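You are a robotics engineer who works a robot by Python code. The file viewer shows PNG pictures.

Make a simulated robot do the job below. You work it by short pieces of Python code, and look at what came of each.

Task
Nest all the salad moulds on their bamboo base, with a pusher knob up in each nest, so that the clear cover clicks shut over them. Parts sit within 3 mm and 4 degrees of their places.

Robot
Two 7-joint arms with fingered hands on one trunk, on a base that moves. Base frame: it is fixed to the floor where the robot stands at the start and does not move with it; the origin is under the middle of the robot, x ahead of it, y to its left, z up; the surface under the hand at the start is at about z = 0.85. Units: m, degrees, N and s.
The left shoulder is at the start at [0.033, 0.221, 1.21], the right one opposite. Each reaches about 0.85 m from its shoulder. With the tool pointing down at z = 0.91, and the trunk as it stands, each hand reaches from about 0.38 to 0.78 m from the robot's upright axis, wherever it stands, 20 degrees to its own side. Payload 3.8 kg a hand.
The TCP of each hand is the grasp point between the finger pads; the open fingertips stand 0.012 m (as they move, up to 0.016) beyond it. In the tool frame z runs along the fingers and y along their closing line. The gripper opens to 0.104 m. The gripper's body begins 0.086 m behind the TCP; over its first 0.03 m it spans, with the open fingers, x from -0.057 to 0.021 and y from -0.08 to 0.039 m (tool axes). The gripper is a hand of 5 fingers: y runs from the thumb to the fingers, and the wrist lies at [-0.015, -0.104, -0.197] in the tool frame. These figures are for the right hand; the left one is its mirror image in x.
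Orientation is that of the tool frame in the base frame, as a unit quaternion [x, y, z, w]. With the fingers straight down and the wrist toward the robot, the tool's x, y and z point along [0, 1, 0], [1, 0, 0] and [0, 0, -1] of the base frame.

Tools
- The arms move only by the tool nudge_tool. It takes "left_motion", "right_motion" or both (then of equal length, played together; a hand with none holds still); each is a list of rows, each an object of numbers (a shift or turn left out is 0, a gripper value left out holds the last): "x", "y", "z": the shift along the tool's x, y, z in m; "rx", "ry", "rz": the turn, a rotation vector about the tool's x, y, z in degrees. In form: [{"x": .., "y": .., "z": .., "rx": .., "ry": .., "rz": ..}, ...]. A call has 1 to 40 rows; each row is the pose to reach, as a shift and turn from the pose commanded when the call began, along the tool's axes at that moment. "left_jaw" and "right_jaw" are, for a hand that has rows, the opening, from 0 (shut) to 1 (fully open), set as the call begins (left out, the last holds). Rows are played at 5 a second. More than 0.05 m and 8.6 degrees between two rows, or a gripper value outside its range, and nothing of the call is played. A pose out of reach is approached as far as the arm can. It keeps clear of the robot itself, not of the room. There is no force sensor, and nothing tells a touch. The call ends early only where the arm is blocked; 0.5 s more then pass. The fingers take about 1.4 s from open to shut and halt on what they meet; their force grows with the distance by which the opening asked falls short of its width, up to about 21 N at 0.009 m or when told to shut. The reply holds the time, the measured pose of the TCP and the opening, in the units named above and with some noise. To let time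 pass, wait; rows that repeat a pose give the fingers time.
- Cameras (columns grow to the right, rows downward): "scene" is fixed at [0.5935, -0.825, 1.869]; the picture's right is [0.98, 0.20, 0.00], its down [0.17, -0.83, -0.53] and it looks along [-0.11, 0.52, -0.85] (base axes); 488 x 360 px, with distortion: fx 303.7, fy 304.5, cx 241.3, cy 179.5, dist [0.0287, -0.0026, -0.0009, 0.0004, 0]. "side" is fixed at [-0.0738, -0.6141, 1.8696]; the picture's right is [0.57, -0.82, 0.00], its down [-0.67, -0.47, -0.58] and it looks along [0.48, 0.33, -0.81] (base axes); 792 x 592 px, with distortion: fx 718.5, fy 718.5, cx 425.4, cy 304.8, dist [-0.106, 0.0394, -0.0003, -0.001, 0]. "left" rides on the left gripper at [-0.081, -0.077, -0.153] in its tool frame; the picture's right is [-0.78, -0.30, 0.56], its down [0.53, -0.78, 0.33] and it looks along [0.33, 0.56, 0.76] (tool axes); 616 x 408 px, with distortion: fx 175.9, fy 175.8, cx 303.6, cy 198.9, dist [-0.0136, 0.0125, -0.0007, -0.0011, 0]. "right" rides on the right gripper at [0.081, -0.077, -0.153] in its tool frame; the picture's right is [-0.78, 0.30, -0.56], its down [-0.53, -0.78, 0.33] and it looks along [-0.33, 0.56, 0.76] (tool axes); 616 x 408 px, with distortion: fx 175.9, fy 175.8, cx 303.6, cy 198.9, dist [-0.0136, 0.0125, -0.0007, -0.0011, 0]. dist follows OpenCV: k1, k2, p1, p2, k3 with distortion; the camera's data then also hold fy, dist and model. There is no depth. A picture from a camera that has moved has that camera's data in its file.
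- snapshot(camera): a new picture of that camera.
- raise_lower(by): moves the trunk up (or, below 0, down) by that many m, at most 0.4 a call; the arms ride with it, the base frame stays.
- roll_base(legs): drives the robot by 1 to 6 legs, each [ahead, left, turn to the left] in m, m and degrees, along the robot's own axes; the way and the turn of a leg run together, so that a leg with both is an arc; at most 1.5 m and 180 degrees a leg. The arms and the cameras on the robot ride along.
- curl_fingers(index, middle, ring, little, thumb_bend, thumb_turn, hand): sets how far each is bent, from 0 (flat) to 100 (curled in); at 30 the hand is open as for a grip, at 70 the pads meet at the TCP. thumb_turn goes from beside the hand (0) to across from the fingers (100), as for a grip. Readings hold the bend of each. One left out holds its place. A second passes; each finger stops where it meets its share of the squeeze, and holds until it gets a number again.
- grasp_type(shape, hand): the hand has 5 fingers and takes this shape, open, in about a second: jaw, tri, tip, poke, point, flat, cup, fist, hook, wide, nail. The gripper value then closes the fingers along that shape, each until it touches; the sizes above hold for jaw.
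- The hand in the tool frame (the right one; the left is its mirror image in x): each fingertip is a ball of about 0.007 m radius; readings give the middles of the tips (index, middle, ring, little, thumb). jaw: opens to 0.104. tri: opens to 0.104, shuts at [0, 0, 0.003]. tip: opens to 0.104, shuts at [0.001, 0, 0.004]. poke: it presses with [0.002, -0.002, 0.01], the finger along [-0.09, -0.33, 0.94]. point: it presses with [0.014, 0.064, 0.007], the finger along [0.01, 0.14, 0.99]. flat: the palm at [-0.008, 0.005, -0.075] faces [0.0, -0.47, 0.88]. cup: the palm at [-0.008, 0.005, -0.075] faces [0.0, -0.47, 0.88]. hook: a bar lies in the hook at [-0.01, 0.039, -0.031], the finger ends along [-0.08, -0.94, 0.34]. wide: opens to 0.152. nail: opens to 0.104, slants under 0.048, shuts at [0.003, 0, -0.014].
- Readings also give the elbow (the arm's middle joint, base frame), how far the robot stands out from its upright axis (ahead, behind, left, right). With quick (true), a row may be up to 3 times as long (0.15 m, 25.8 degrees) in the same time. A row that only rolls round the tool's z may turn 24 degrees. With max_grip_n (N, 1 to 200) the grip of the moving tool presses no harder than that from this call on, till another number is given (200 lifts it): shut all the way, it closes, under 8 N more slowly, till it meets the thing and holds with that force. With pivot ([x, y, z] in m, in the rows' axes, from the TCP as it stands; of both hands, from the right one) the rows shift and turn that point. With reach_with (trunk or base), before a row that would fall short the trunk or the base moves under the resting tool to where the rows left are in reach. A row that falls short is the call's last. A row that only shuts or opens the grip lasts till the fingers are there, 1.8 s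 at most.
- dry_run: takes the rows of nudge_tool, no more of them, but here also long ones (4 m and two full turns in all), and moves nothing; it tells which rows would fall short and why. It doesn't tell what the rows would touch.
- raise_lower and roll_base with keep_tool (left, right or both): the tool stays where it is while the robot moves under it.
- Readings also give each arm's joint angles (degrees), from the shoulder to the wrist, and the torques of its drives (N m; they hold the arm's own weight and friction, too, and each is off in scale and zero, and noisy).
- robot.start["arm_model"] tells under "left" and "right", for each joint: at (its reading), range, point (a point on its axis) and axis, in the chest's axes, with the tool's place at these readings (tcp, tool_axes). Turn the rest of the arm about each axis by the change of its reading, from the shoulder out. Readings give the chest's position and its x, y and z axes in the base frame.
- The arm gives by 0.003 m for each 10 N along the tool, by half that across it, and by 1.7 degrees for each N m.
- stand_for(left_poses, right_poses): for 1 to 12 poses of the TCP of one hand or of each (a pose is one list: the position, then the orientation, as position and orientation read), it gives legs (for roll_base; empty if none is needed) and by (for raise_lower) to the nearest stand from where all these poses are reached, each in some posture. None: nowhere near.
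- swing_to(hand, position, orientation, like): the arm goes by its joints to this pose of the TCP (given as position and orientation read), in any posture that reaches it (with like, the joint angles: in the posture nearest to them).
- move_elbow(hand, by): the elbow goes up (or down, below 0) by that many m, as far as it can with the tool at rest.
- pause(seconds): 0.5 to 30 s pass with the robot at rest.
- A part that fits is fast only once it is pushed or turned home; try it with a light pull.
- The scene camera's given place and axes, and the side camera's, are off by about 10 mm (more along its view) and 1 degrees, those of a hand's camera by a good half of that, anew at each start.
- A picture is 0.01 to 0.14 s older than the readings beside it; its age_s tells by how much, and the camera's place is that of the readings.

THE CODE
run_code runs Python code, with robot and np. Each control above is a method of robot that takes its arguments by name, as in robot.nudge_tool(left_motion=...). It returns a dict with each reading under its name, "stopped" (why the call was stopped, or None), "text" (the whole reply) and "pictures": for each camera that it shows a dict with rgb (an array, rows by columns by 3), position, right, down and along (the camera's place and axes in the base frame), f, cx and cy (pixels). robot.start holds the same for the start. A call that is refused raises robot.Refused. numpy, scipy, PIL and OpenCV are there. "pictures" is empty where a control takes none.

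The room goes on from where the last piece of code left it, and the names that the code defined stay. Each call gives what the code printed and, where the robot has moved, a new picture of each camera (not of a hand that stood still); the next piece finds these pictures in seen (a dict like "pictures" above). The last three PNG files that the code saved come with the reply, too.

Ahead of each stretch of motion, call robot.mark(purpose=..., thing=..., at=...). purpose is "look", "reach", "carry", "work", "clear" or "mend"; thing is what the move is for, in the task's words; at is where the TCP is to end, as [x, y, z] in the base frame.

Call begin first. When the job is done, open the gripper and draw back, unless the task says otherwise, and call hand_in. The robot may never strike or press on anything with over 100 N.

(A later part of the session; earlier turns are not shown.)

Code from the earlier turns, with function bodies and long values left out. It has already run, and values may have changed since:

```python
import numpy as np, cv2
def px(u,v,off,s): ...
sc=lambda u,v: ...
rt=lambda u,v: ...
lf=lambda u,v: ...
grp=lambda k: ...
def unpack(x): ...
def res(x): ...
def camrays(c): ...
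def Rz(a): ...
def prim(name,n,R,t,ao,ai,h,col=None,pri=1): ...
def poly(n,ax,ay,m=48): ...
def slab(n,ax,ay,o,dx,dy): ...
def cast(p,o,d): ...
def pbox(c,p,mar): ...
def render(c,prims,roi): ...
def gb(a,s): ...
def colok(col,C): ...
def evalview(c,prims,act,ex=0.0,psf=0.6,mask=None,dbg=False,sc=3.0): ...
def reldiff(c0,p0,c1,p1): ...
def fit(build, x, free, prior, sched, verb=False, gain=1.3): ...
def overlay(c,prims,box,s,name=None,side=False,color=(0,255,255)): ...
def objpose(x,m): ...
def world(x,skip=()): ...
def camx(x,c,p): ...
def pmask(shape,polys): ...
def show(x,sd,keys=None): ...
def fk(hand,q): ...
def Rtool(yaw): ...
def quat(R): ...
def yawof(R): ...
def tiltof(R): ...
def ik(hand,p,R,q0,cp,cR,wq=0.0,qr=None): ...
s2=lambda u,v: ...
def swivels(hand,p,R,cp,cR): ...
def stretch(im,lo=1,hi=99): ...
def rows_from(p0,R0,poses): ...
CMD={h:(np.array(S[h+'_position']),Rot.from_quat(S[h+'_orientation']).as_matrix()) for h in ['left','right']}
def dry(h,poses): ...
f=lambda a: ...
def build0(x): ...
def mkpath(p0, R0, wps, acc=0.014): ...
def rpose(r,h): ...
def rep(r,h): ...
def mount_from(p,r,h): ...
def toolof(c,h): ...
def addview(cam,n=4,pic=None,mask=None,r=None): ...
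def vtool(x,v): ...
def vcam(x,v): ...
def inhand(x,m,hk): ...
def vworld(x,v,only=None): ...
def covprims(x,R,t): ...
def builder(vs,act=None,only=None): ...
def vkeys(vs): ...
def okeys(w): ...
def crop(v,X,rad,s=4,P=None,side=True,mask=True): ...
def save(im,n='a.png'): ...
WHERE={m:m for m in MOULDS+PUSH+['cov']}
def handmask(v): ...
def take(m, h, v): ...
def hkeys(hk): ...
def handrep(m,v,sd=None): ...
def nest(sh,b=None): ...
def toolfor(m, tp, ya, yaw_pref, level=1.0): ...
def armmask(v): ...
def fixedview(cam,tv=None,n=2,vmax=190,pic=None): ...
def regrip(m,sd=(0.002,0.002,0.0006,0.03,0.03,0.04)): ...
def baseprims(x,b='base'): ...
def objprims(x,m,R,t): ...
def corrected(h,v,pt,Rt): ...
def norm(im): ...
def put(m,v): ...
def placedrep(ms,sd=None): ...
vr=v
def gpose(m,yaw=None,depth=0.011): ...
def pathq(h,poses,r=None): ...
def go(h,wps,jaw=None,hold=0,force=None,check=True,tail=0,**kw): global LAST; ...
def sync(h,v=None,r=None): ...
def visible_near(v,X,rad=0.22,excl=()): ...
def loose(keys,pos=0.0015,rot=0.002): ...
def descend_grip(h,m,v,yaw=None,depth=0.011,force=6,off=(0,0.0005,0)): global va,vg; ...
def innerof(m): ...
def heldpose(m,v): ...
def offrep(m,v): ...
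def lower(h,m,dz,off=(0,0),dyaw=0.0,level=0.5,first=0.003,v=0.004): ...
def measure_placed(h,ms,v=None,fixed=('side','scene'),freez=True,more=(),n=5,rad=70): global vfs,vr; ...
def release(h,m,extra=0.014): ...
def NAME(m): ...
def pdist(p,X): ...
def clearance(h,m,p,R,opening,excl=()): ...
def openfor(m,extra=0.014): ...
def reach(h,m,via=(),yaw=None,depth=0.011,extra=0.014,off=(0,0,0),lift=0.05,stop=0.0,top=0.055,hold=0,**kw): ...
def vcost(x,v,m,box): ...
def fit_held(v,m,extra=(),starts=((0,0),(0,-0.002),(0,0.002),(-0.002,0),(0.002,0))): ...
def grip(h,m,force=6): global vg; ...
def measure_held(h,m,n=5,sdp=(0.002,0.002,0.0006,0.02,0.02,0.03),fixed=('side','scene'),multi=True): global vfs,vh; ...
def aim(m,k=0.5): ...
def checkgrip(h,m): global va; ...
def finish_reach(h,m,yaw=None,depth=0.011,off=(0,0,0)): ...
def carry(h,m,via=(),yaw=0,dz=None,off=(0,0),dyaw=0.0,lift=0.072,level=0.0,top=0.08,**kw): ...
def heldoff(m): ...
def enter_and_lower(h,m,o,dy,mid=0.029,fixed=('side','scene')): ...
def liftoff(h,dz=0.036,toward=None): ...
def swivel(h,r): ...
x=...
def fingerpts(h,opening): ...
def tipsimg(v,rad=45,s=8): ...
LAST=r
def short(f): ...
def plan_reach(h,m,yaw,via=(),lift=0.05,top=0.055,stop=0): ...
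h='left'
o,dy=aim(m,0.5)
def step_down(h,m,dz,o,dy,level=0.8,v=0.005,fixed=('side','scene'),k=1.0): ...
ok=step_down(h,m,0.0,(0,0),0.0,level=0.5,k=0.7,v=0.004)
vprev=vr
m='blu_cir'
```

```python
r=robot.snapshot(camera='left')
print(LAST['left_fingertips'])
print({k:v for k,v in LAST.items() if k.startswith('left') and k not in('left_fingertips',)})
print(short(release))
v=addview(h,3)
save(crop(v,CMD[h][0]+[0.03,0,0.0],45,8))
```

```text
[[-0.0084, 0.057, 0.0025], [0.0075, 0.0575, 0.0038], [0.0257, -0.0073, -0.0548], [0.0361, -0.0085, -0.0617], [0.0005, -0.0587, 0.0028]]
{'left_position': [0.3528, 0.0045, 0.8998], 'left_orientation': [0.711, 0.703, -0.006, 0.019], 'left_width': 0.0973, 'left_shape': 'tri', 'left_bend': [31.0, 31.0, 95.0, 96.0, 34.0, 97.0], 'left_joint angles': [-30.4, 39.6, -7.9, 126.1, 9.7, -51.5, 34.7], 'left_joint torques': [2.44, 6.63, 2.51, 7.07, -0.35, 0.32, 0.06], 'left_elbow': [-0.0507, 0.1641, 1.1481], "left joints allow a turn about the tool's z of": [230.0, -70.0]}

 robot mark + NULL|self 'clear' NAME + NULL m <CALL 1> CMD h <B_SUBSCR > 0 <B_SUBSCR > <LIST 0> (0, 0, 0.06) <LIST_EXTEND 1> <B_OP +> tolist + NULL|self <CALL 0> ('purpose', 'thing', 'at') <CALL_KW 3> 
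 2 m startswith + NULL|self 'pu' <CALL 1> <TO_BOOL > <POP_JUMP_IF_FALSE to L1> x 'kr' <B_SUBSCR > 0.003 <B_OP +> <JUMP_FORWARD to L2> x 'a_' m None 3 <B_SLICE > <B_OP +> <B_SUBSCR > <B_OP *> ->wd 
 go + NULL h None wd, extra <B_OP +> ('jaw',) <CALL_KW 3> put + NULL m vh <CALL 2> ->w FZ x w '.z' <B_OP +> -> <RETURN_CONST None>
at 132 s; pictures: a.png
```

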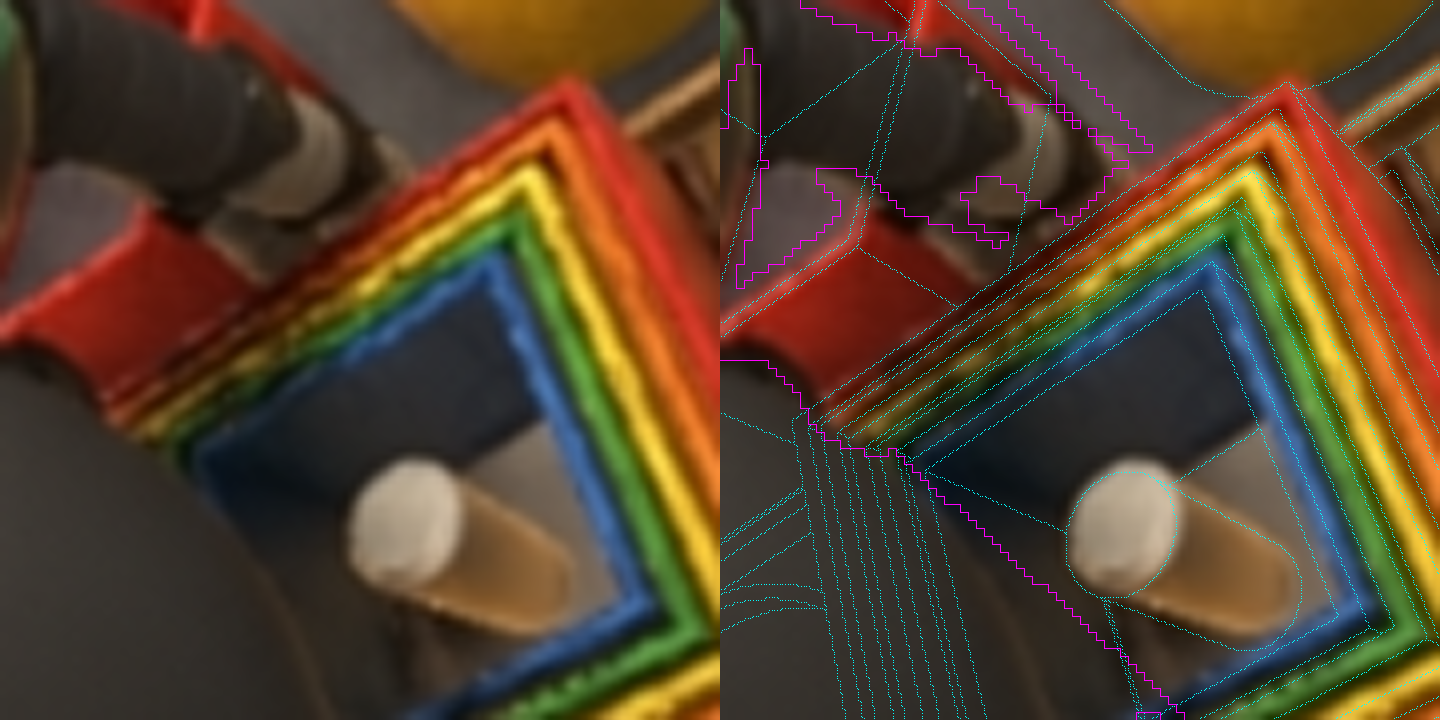

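```python
liftoff(h,0.036)
m='blu_cir'
r=reach(h,m,[],yaw=-6,extra=0.016,off=(0,-0.001,0),lift=0)
print(swivel(h,LAST))
to=checkgrip(h,m)
measure_placed(None,['red_sq'],more=[vprev])
```

```text
t=132.7 left stopped=None p=[0.3521 0.0034 0.937 ] yaw=-0.63 tilt=[-2.03 -1.04] err_mm=[ 1.5 -0.9  1.3] err_deg=[-0.01 -0.01  0.08] w=0.0973 q=[-32, 42, -4, 132, 13, -57, 35] elbow=[-0.046, 0.1743, 1.1559]
clearance [(26.1, 'ora_cir'), (56.2, 'base'), (62.1, 'lip')]
t=135.5 left stopped=None p=[ 0.3704 -0.2428  0.8822] yaw=-6.16 tilt=[0.18 0.31] err_mm=[ 2.1 -0.6  0.5] err_deg=[ 0.18  0.32 -0.16] w=0.0677 q=[-3, 13, -46, 109, -19, -70, 44] elbow=[0.0444, 0.0263, 1.0643]
(8.5, 0.234)
  sync: actual-cmd mm [-0.5 -0.1  0.3] deg [-0.06  0.04 -0.04]
  view shift [-1.13  0.25 -0.82 -0.07 -0.22 -0.02] obj shift [0.12 0.06] (1050, 3.8)
  in tool mm [ 0.3  1.7 31.6]
  red_sq off mm (-1.12, 0.42) z 1.78 yaw 0.00 sd [0.14 0.12 0.33]
   [[(1524, 4.3)], [(154, 4.6)], [(1790, 4.5)]]
at 135 s; pictures: scene, left, side, b.png
```

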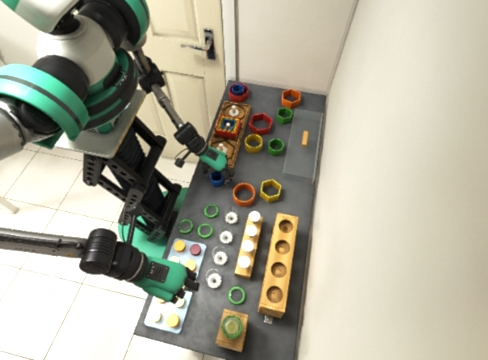

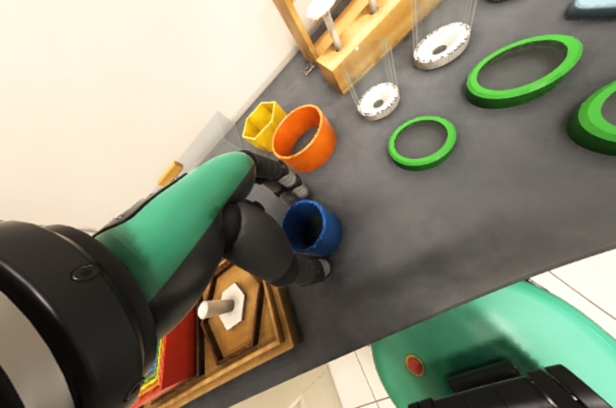

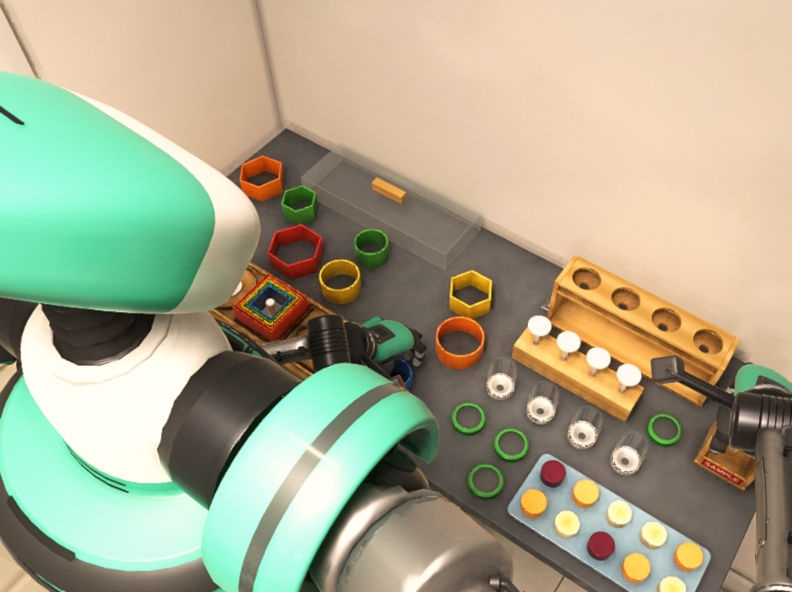

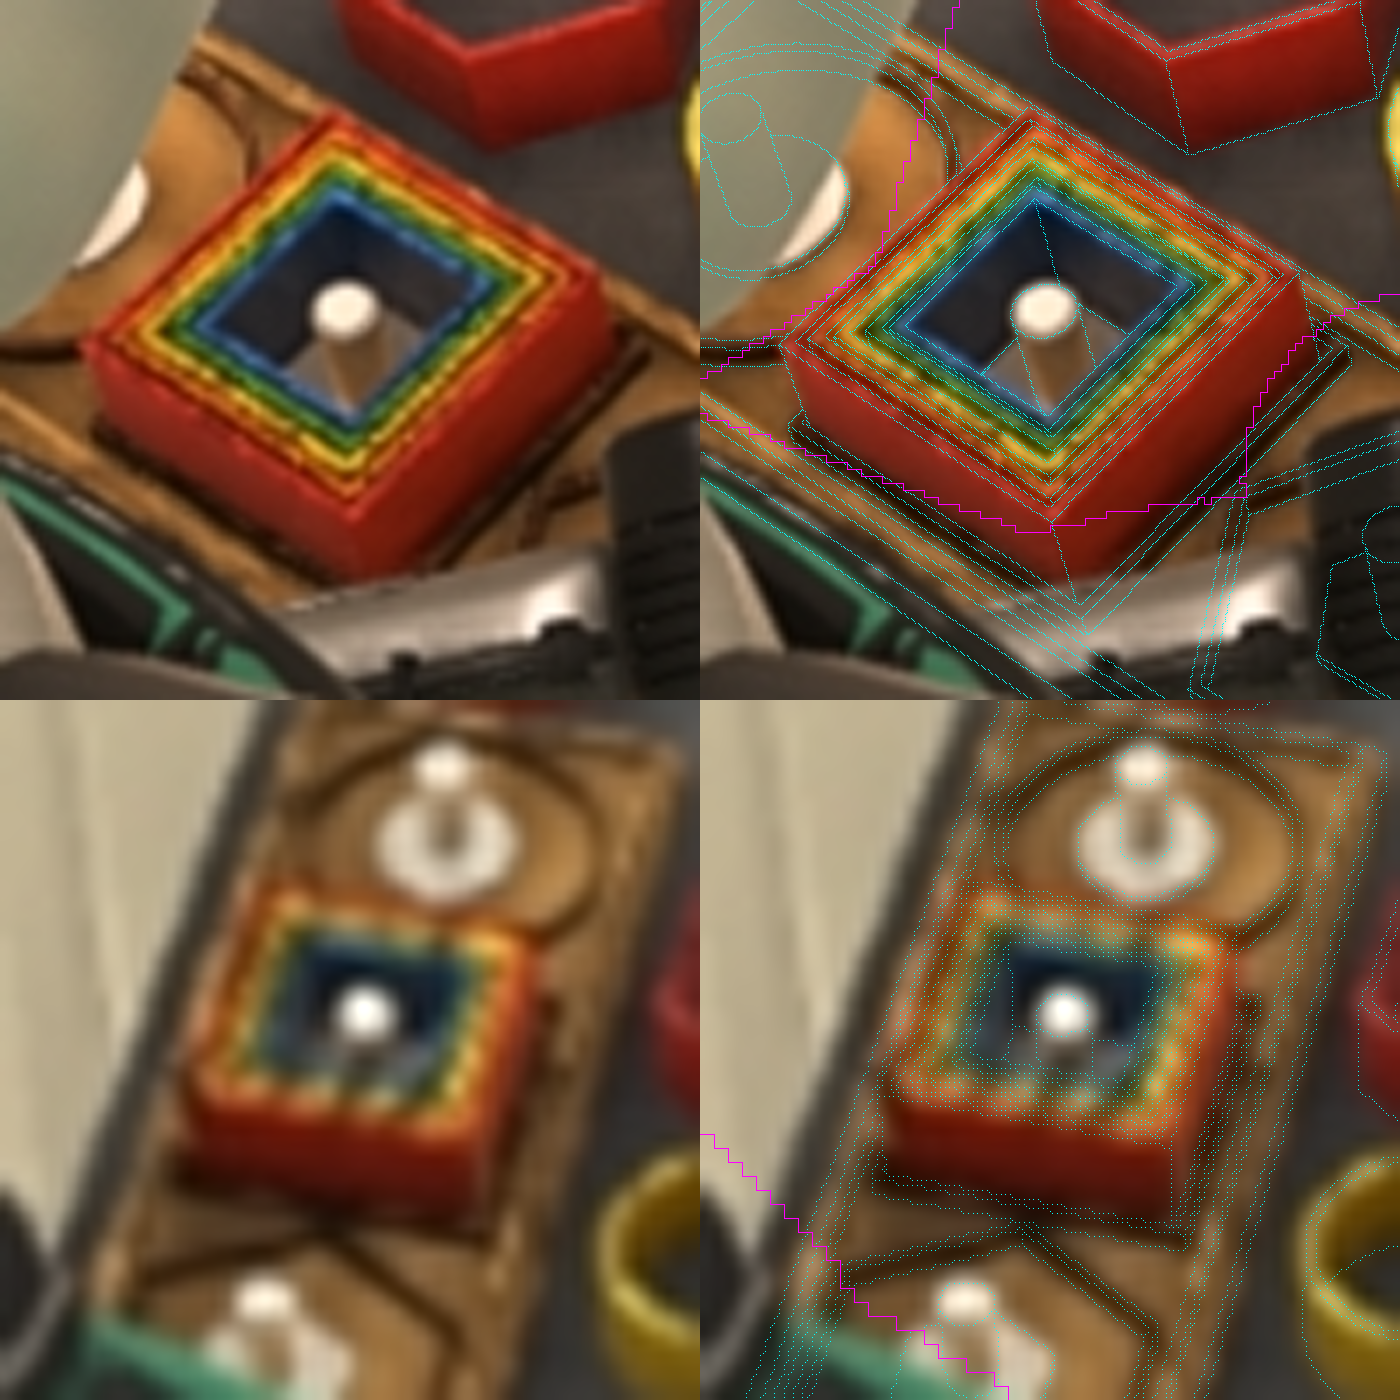

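```python
grip(h,m,6)
print(aim(m,0.7))
```

```text
t=137.2 left stopped=None p=[ 0.3705 -0.243   0.8826] yaw=-6.16 tilt=[0.01 0.16] err_mm=[ 2.3 -0.8  0.9] err_deg=[ 0.01  0.17 -0.14] w=0.045 q=[-3, 13, -46, 109, -19, -70, 44] elbow=[0.0444, 0.0263, 1.0643]
   [[-0.0083, 0.0279, 0.0043], [0.0094, 0.0283, 0.0042], [0.025, -0.0066, -0.0602], [0.0361, -0.0083, -0.0664], [0.0, -0.0326, 0.0024]]
  starts: cost [7, 8, 0, 5, 413, 3, 7, 4, 396] pick 2 spread mm [0.  0.1]
blu_cir in hand mm [ 0.77  0.4  31.71] rot [0.28 0.33 0.  ] | world [ 0.3682 -0.2418  0.8507] yaw -0.00 lean(x,y) [ 0.15 -0.3 ] 
((np.float64(-0.001167749566017373), np.float64(0.0008494587989750085)), 0.0)
at 137 s; pictures: scene, left, side, a.png
```

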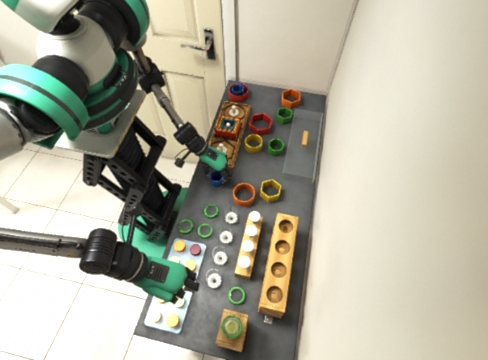

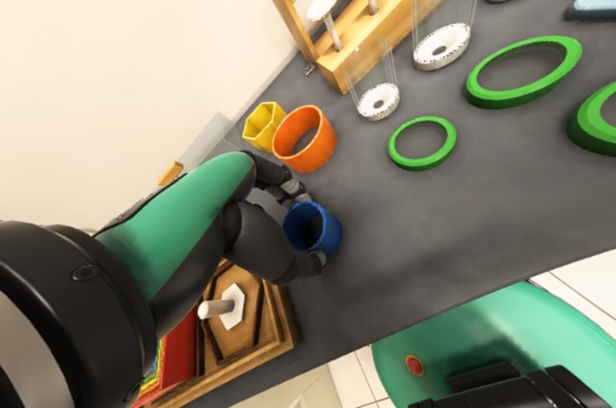

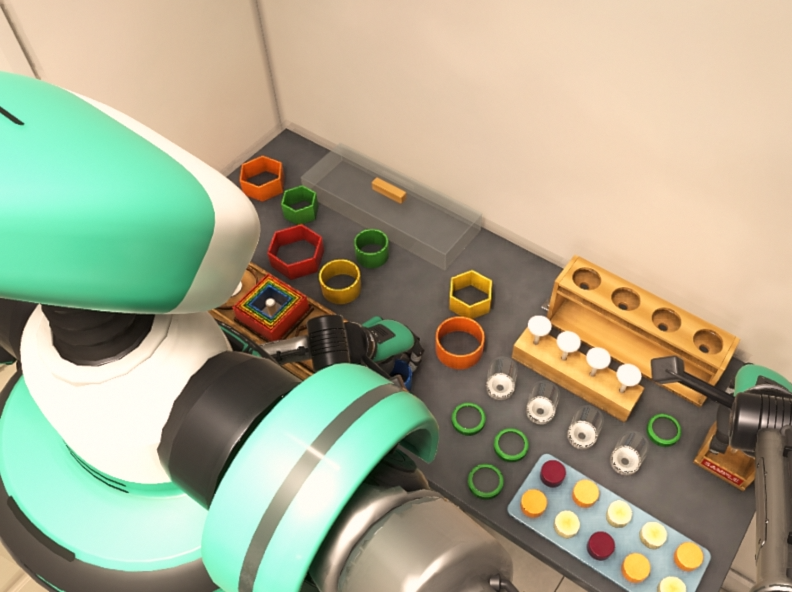

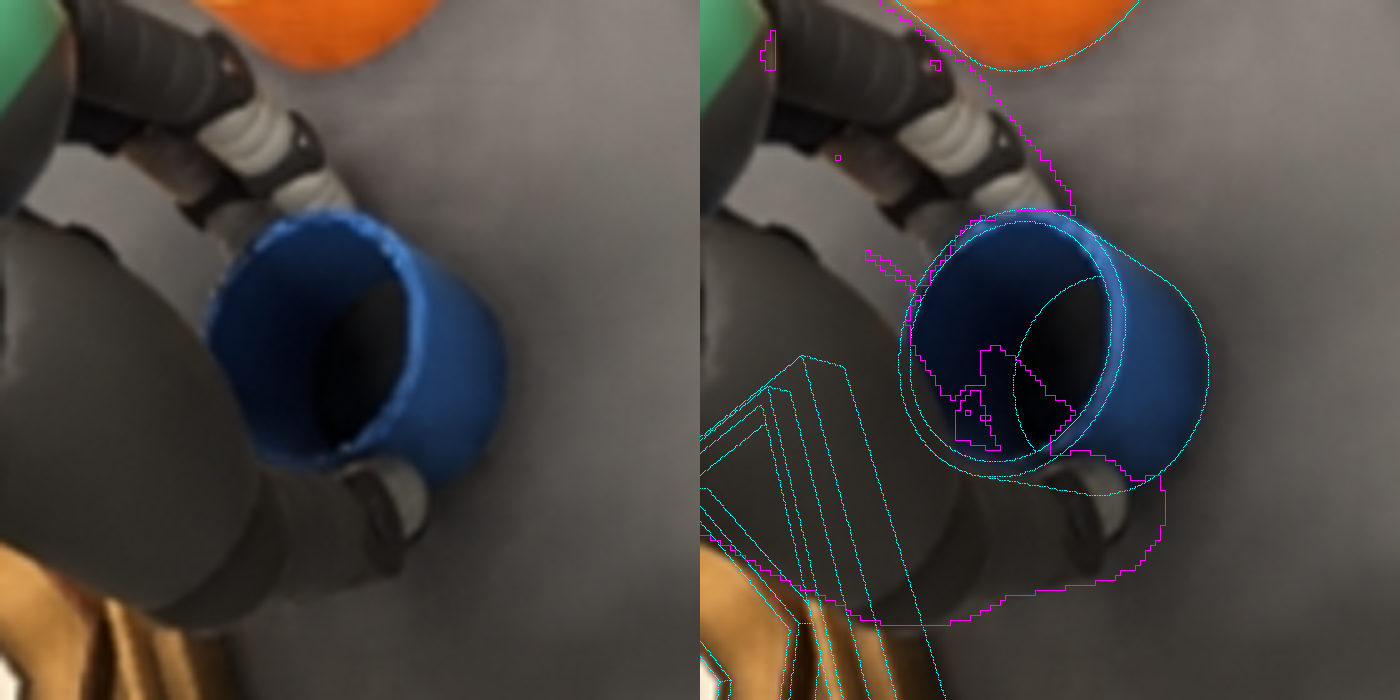

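```python
o,dy=aim(m,0.8)
r=carry(h,m,[],yaw=0,off=o,dyaw=dy,lift=0.078,top=0.064)
print(swivel(h,LAST))
measure_held(h,m,fixed=('scene',))
```

```text
to [0.3536 0.1081 0.911 ] 0.0
t=141.1 left stopped=None p=[0.3557 0.1075 0.9113] yaw=-0.08 tilt=[0.24 0.24] err_mm=[ 2.1 -0.6  0.3] err_deg=[ 0.24  0.24 -0.08] w=0.0449 q=[-39, 50, 8, 122, 27, -45, 27] elbow=[-0.0553, 0.2069, 1.1954]
(70.4, 0.255)
  starts: cost [0, 0, 0, 0, 22, 19, 3, 3, 316] pick 0 spread mm [0.1 0.1]
hand only:  bottom off nest mm [-0.55  1.03 12.12] yaw 6.87 lean [ 0.08 -1.04]
blu_cir in hand mm [ 0.96  0.21 31.79] rot [0.02 0.63 0.  ] | world [0.3548 0.109  0.8795] yaw 6.04 lean(x,y) [ 0.09 -1.09] sd [0.58 0.53 0.56 0.69 0.75 0.01]
  bottom off nest mm [-0.57  1.07 12.2 ] yaw 6.85 lean [ 0.09 -1.09]
  view shift [-1.57  1.24 -0.54  0.19 -0.24  0.01] [(544, 6.0), (87, 4.6)]
  sync: actual-cmd mm [ 0.9 -0.3  0.2] deg [ 0.37  0.1  -0.01]
at 141 s; pictures: scene, left, side, a.png
```

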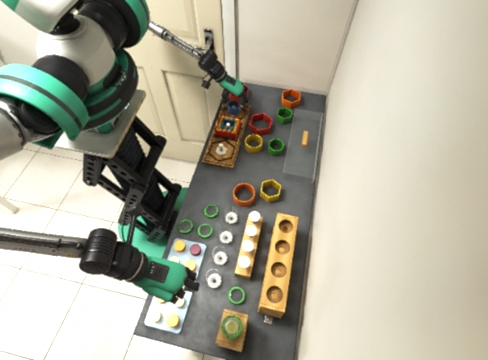

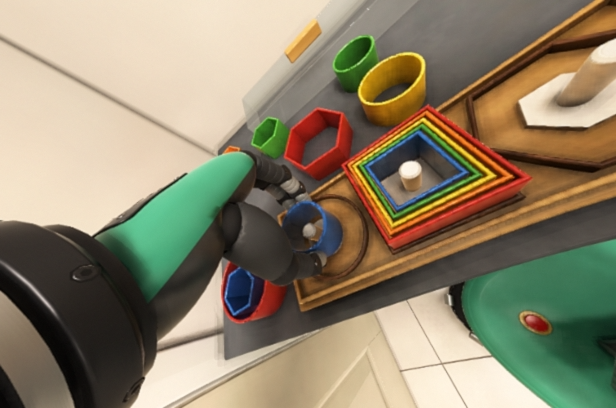

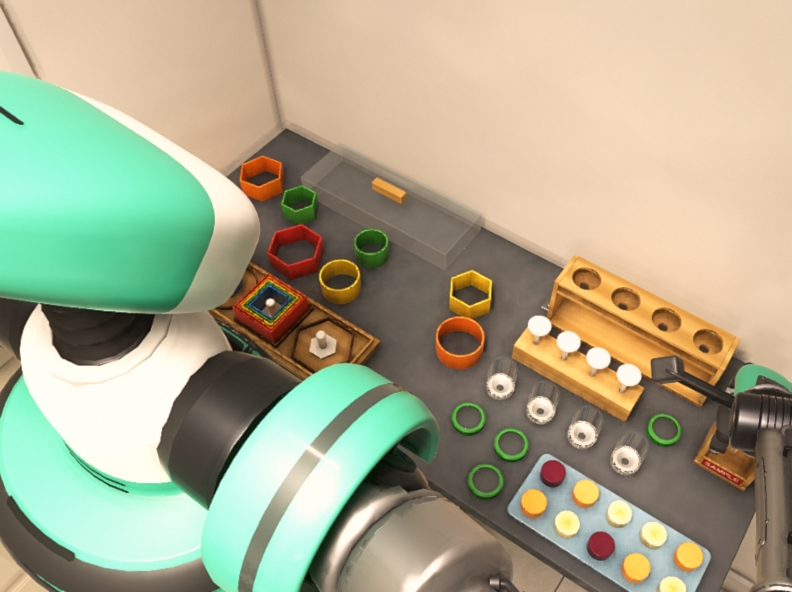

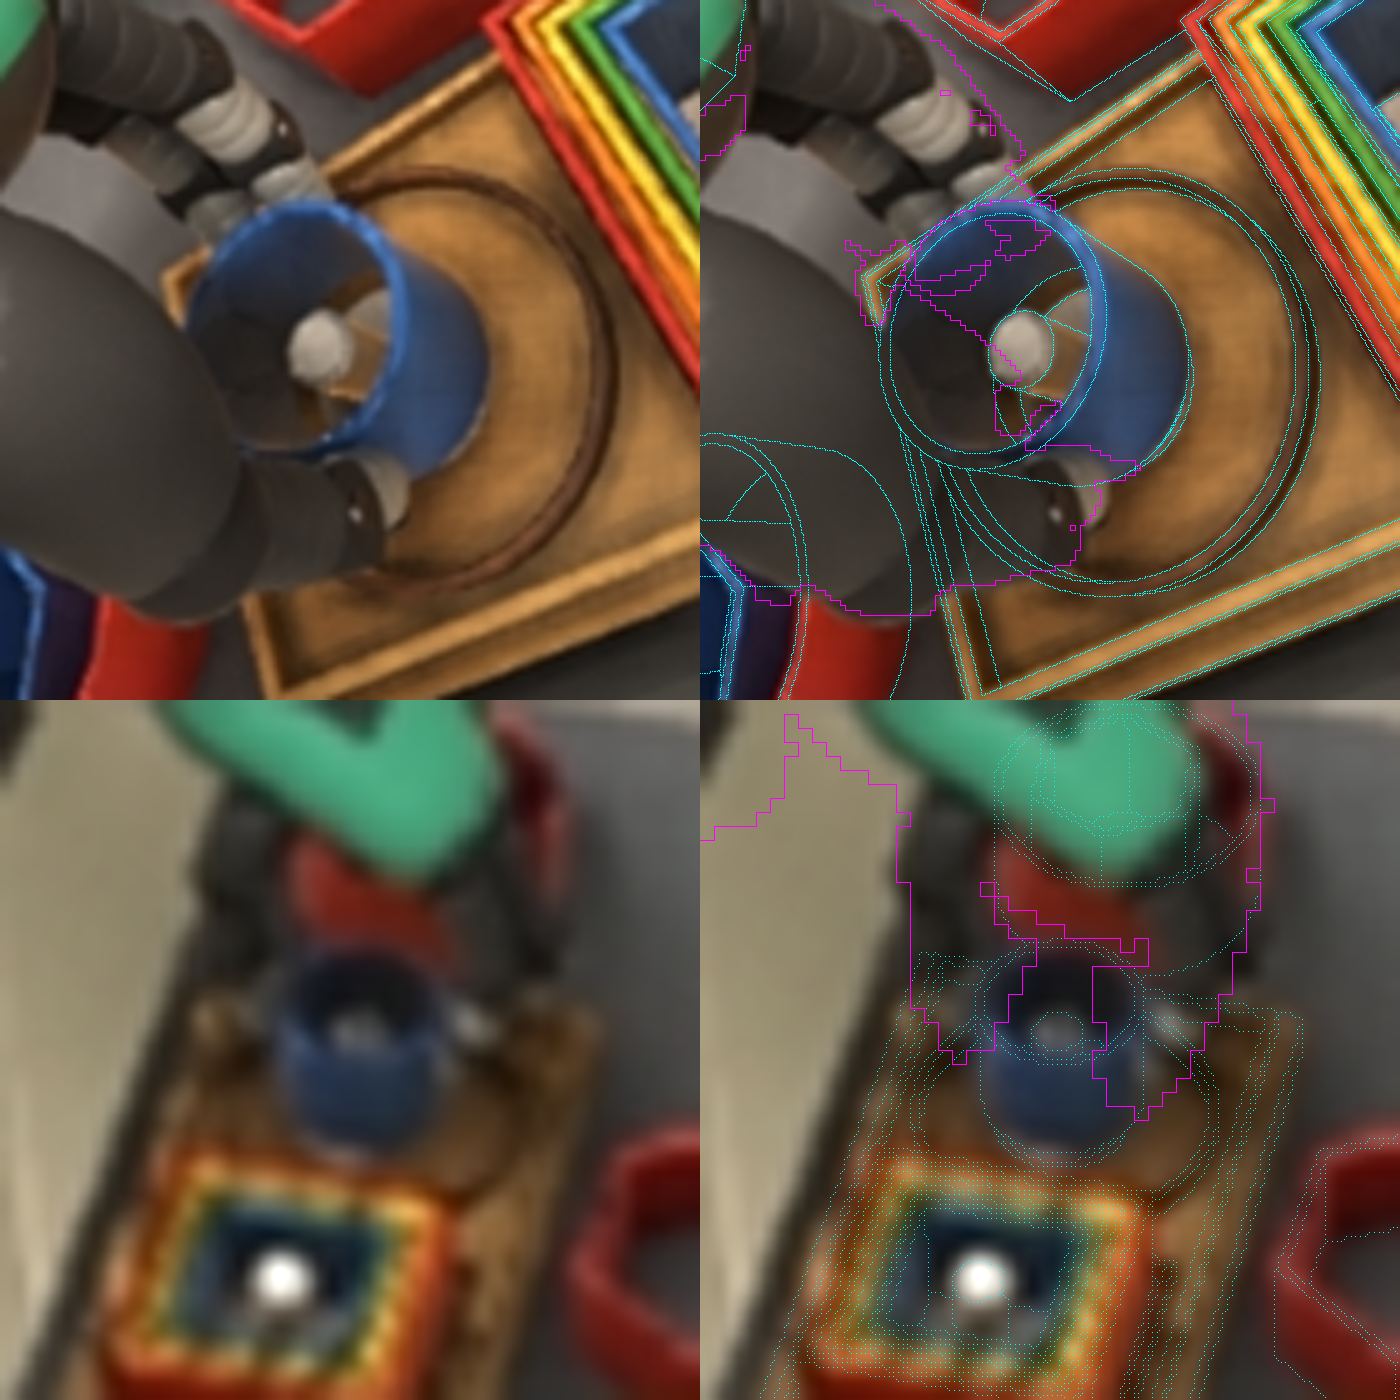

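```python
print({k:round(float(x[k]),4) for k in x if k.startswith('p') and len(k)<4}, WHERE['pu_cir'])
ok=step_down(h,m,0.001,(-0.0013,0.0011),0.0,level=0.5,k=0.8,v=0.004,fixed=('scene',))
```

```text
{'pa': 0.0217, 'pt': 0.0034} pu_cir@80
  move mm [ -0.61   0.32 -11.19] deg [-0.54 -0.05  0.  ]
t=142.2 left stopped=None p=[0.3544 0.1082 0.8991] yaw=-0.16 tilt=[-0.16  0.32] err_mm=[ 1.3 -0.2 -0.8] err_deg=[ 0.36  0.37 -0.15] w=0.0449 q=[-38, 49, 7, 120, 27, -43, 26] elbow=[-0.0545, 0.2047, 1.1916]
hand only:  bottom off nest mm [-1.43  1.78  0.28] yaw 6.85 lean [ 0.19 -0.57]
blu_cir in hand mm [ 1.07  0.23 32.35] rot [ 0.17  0.58 -0.  ] | world [0.3539 0.1097 0.8675] yaw 6.03 lean(x,y) [ 0.2  -0.56] sd [0.54 0.63 1.04 0.56 0.65 0.01]
  bottom off nest mm [-1.46  1.8   0.25] yaw 6.84 lean [ 0.2  -0.56]
  view shift [-0.7   0.06  0.62  0.13 -0.23 -0.01] [(512, 7.0), (47, 4.8)]
  sync: actual-cmd mm [ 0.9  0.2 -0.1] deg [ 0.42  0.11 -0.07]
free [-1.46  1.8   0.25]
at 142 s; pictures: scene, left, side, a.png
```

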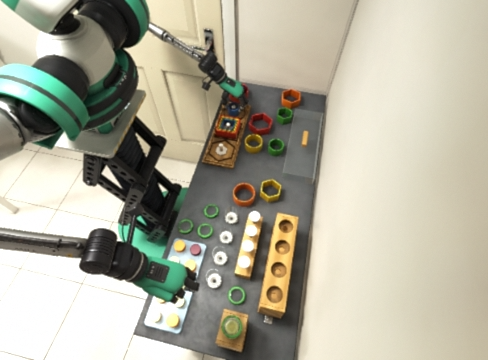

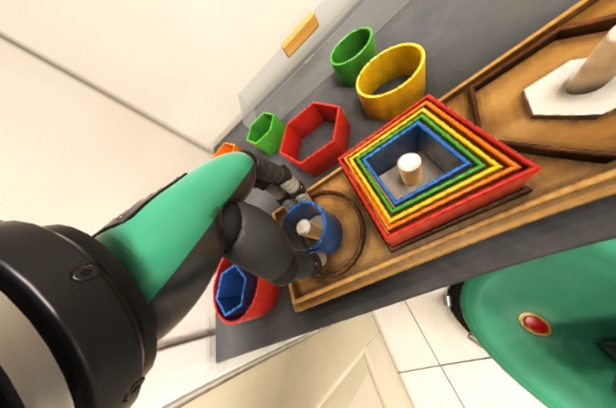

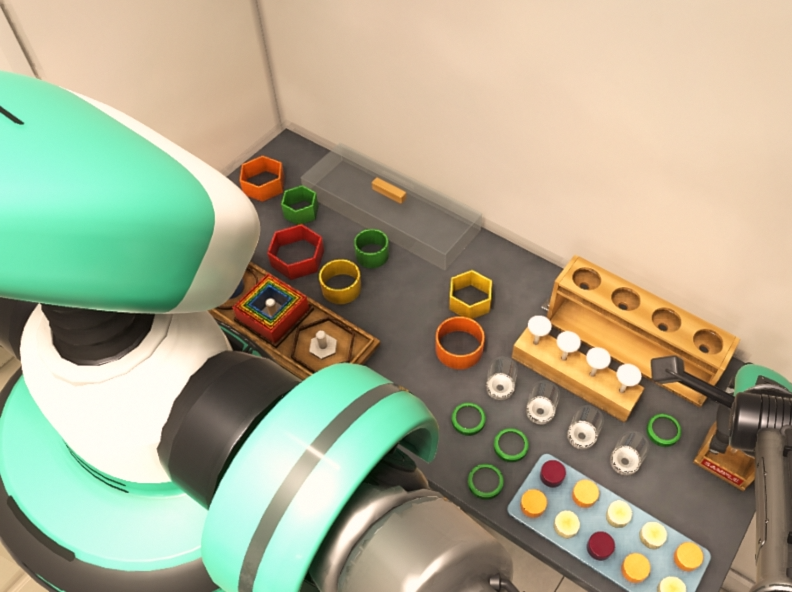

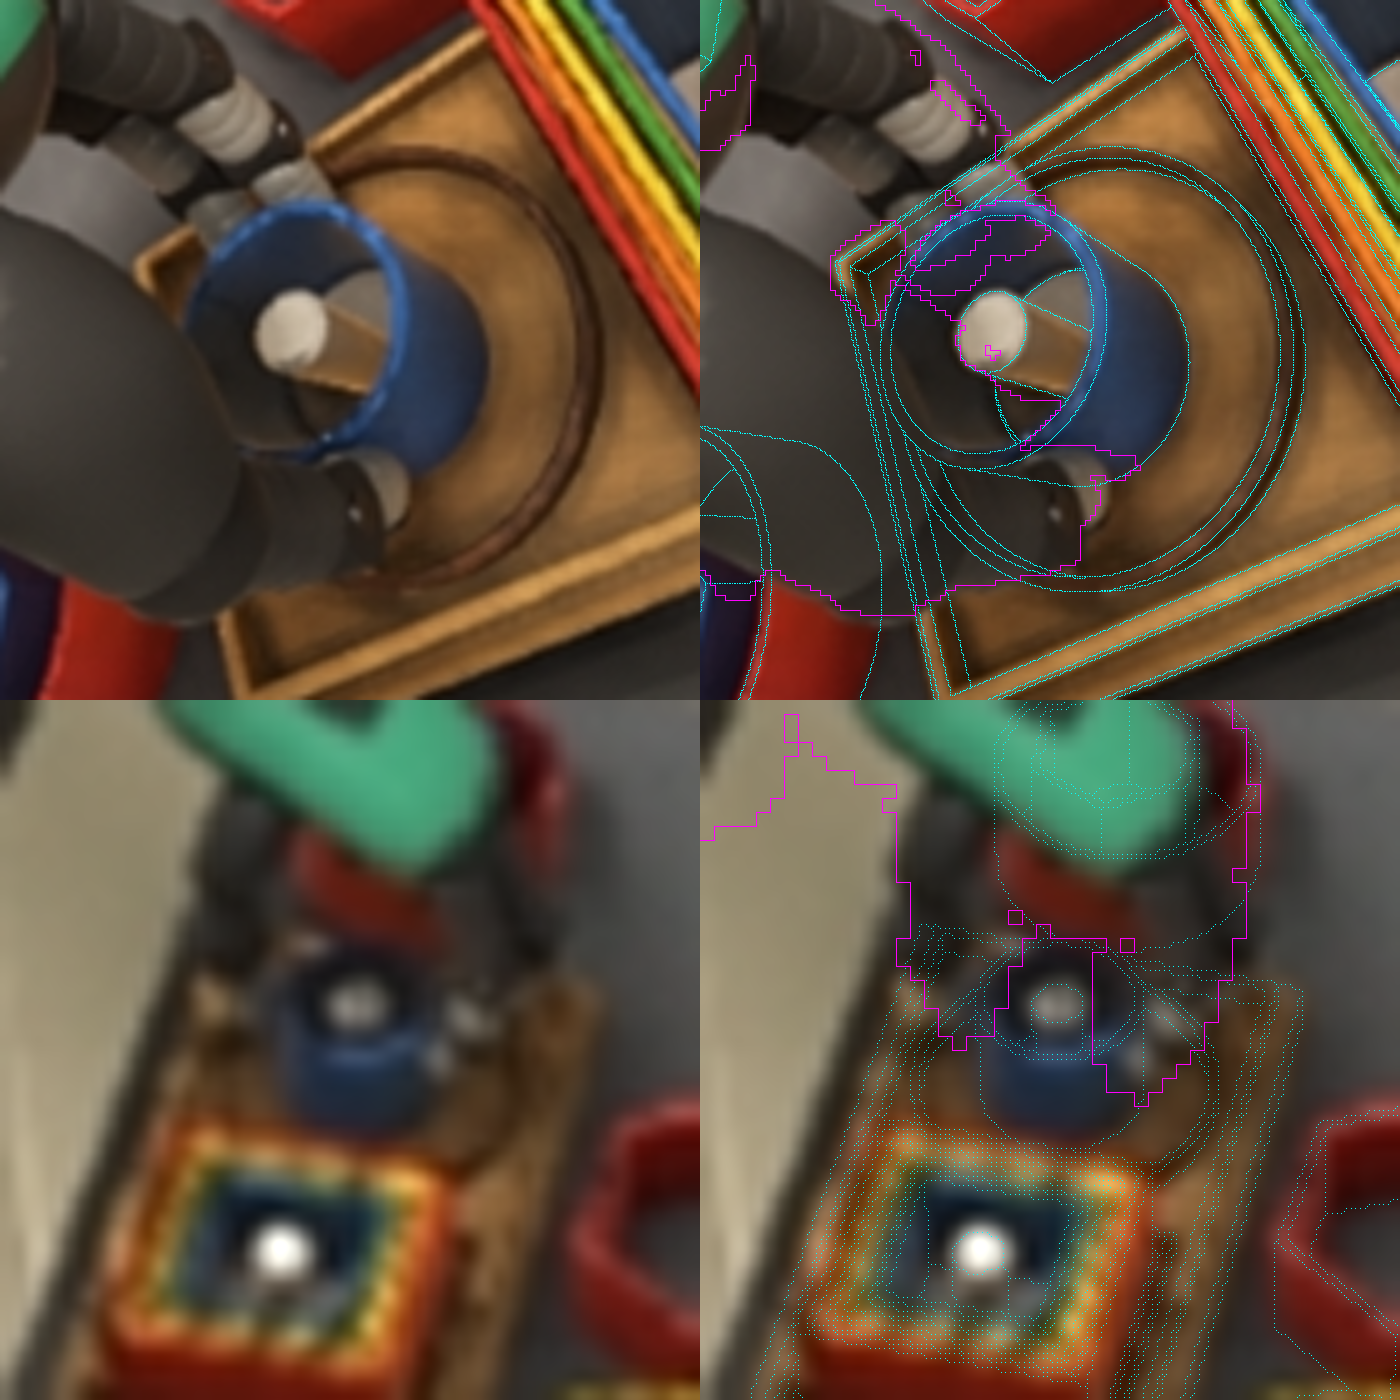

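```python
lower(h,m,0.0004,off=(0.0004,-0.0003),dyaw=0,level=0.0,v=0.0015)
measure_held(h,m,sdp=(0.0007,0.0007,0.001,0.01,0.01,0.01),multi=False,n=5,fixed=('scene',))
measure_placed(h,['pu_cir'],fixed=('scene',),freez=0.0003)
```

```text
move mm [ 1.86 -2.1   0.15] deg [ 0. -0.  0.]
t=143.0 left stopped=None p=[0.3572 0.1057 0.8997] yaw=-0.16 tilt=[-0.32  0.16] err_mm=[ 2.6 -0.7 -0.4] err_deg=[ 0.19  0.21 -0.2 ] w=0.0449 q=[-38, 49, 6, 120, 27, -44, 26] elbow=[-0.0533, 0.2011, 1.1917]
hand only:  bottom off nest mm [ 0.58 -0.18  0.62] yaw 6.85 lean [ 0.25 -0.38]
blu_cir in hand mm [ 1.28  0.24 32.38] rot [ 0.26  0.44 -0.  ] | world [0.3559 0.1078 0.868 ] yaw 6.02 lean(x,y) [ 0.26 -0.39] sd [0.4  0.44 0.71 0.44 0.46 0.01]
  bottom off nest mm [ 0.59 -0.14  0.67] yaw 6.84 lean [ 0.26 -0.39]
  view shift [-1.6   0.4  -0.05  0.13 -0.24  0.02] [(496, 6.3), (40, 4.7)]
  sync: actual-cmd mm [0.9 0.2 0.2] deg [ 0.35  0.08 -0.06]
  pu_cir off mm (-0.56, 0.72) z 1.21 yaw 0.00 sd [0.22 0.25 0.3 ]
   [[(59, 2.2)], [None]]
at 143 s; pictures: scene, side, a.png, b.png
```

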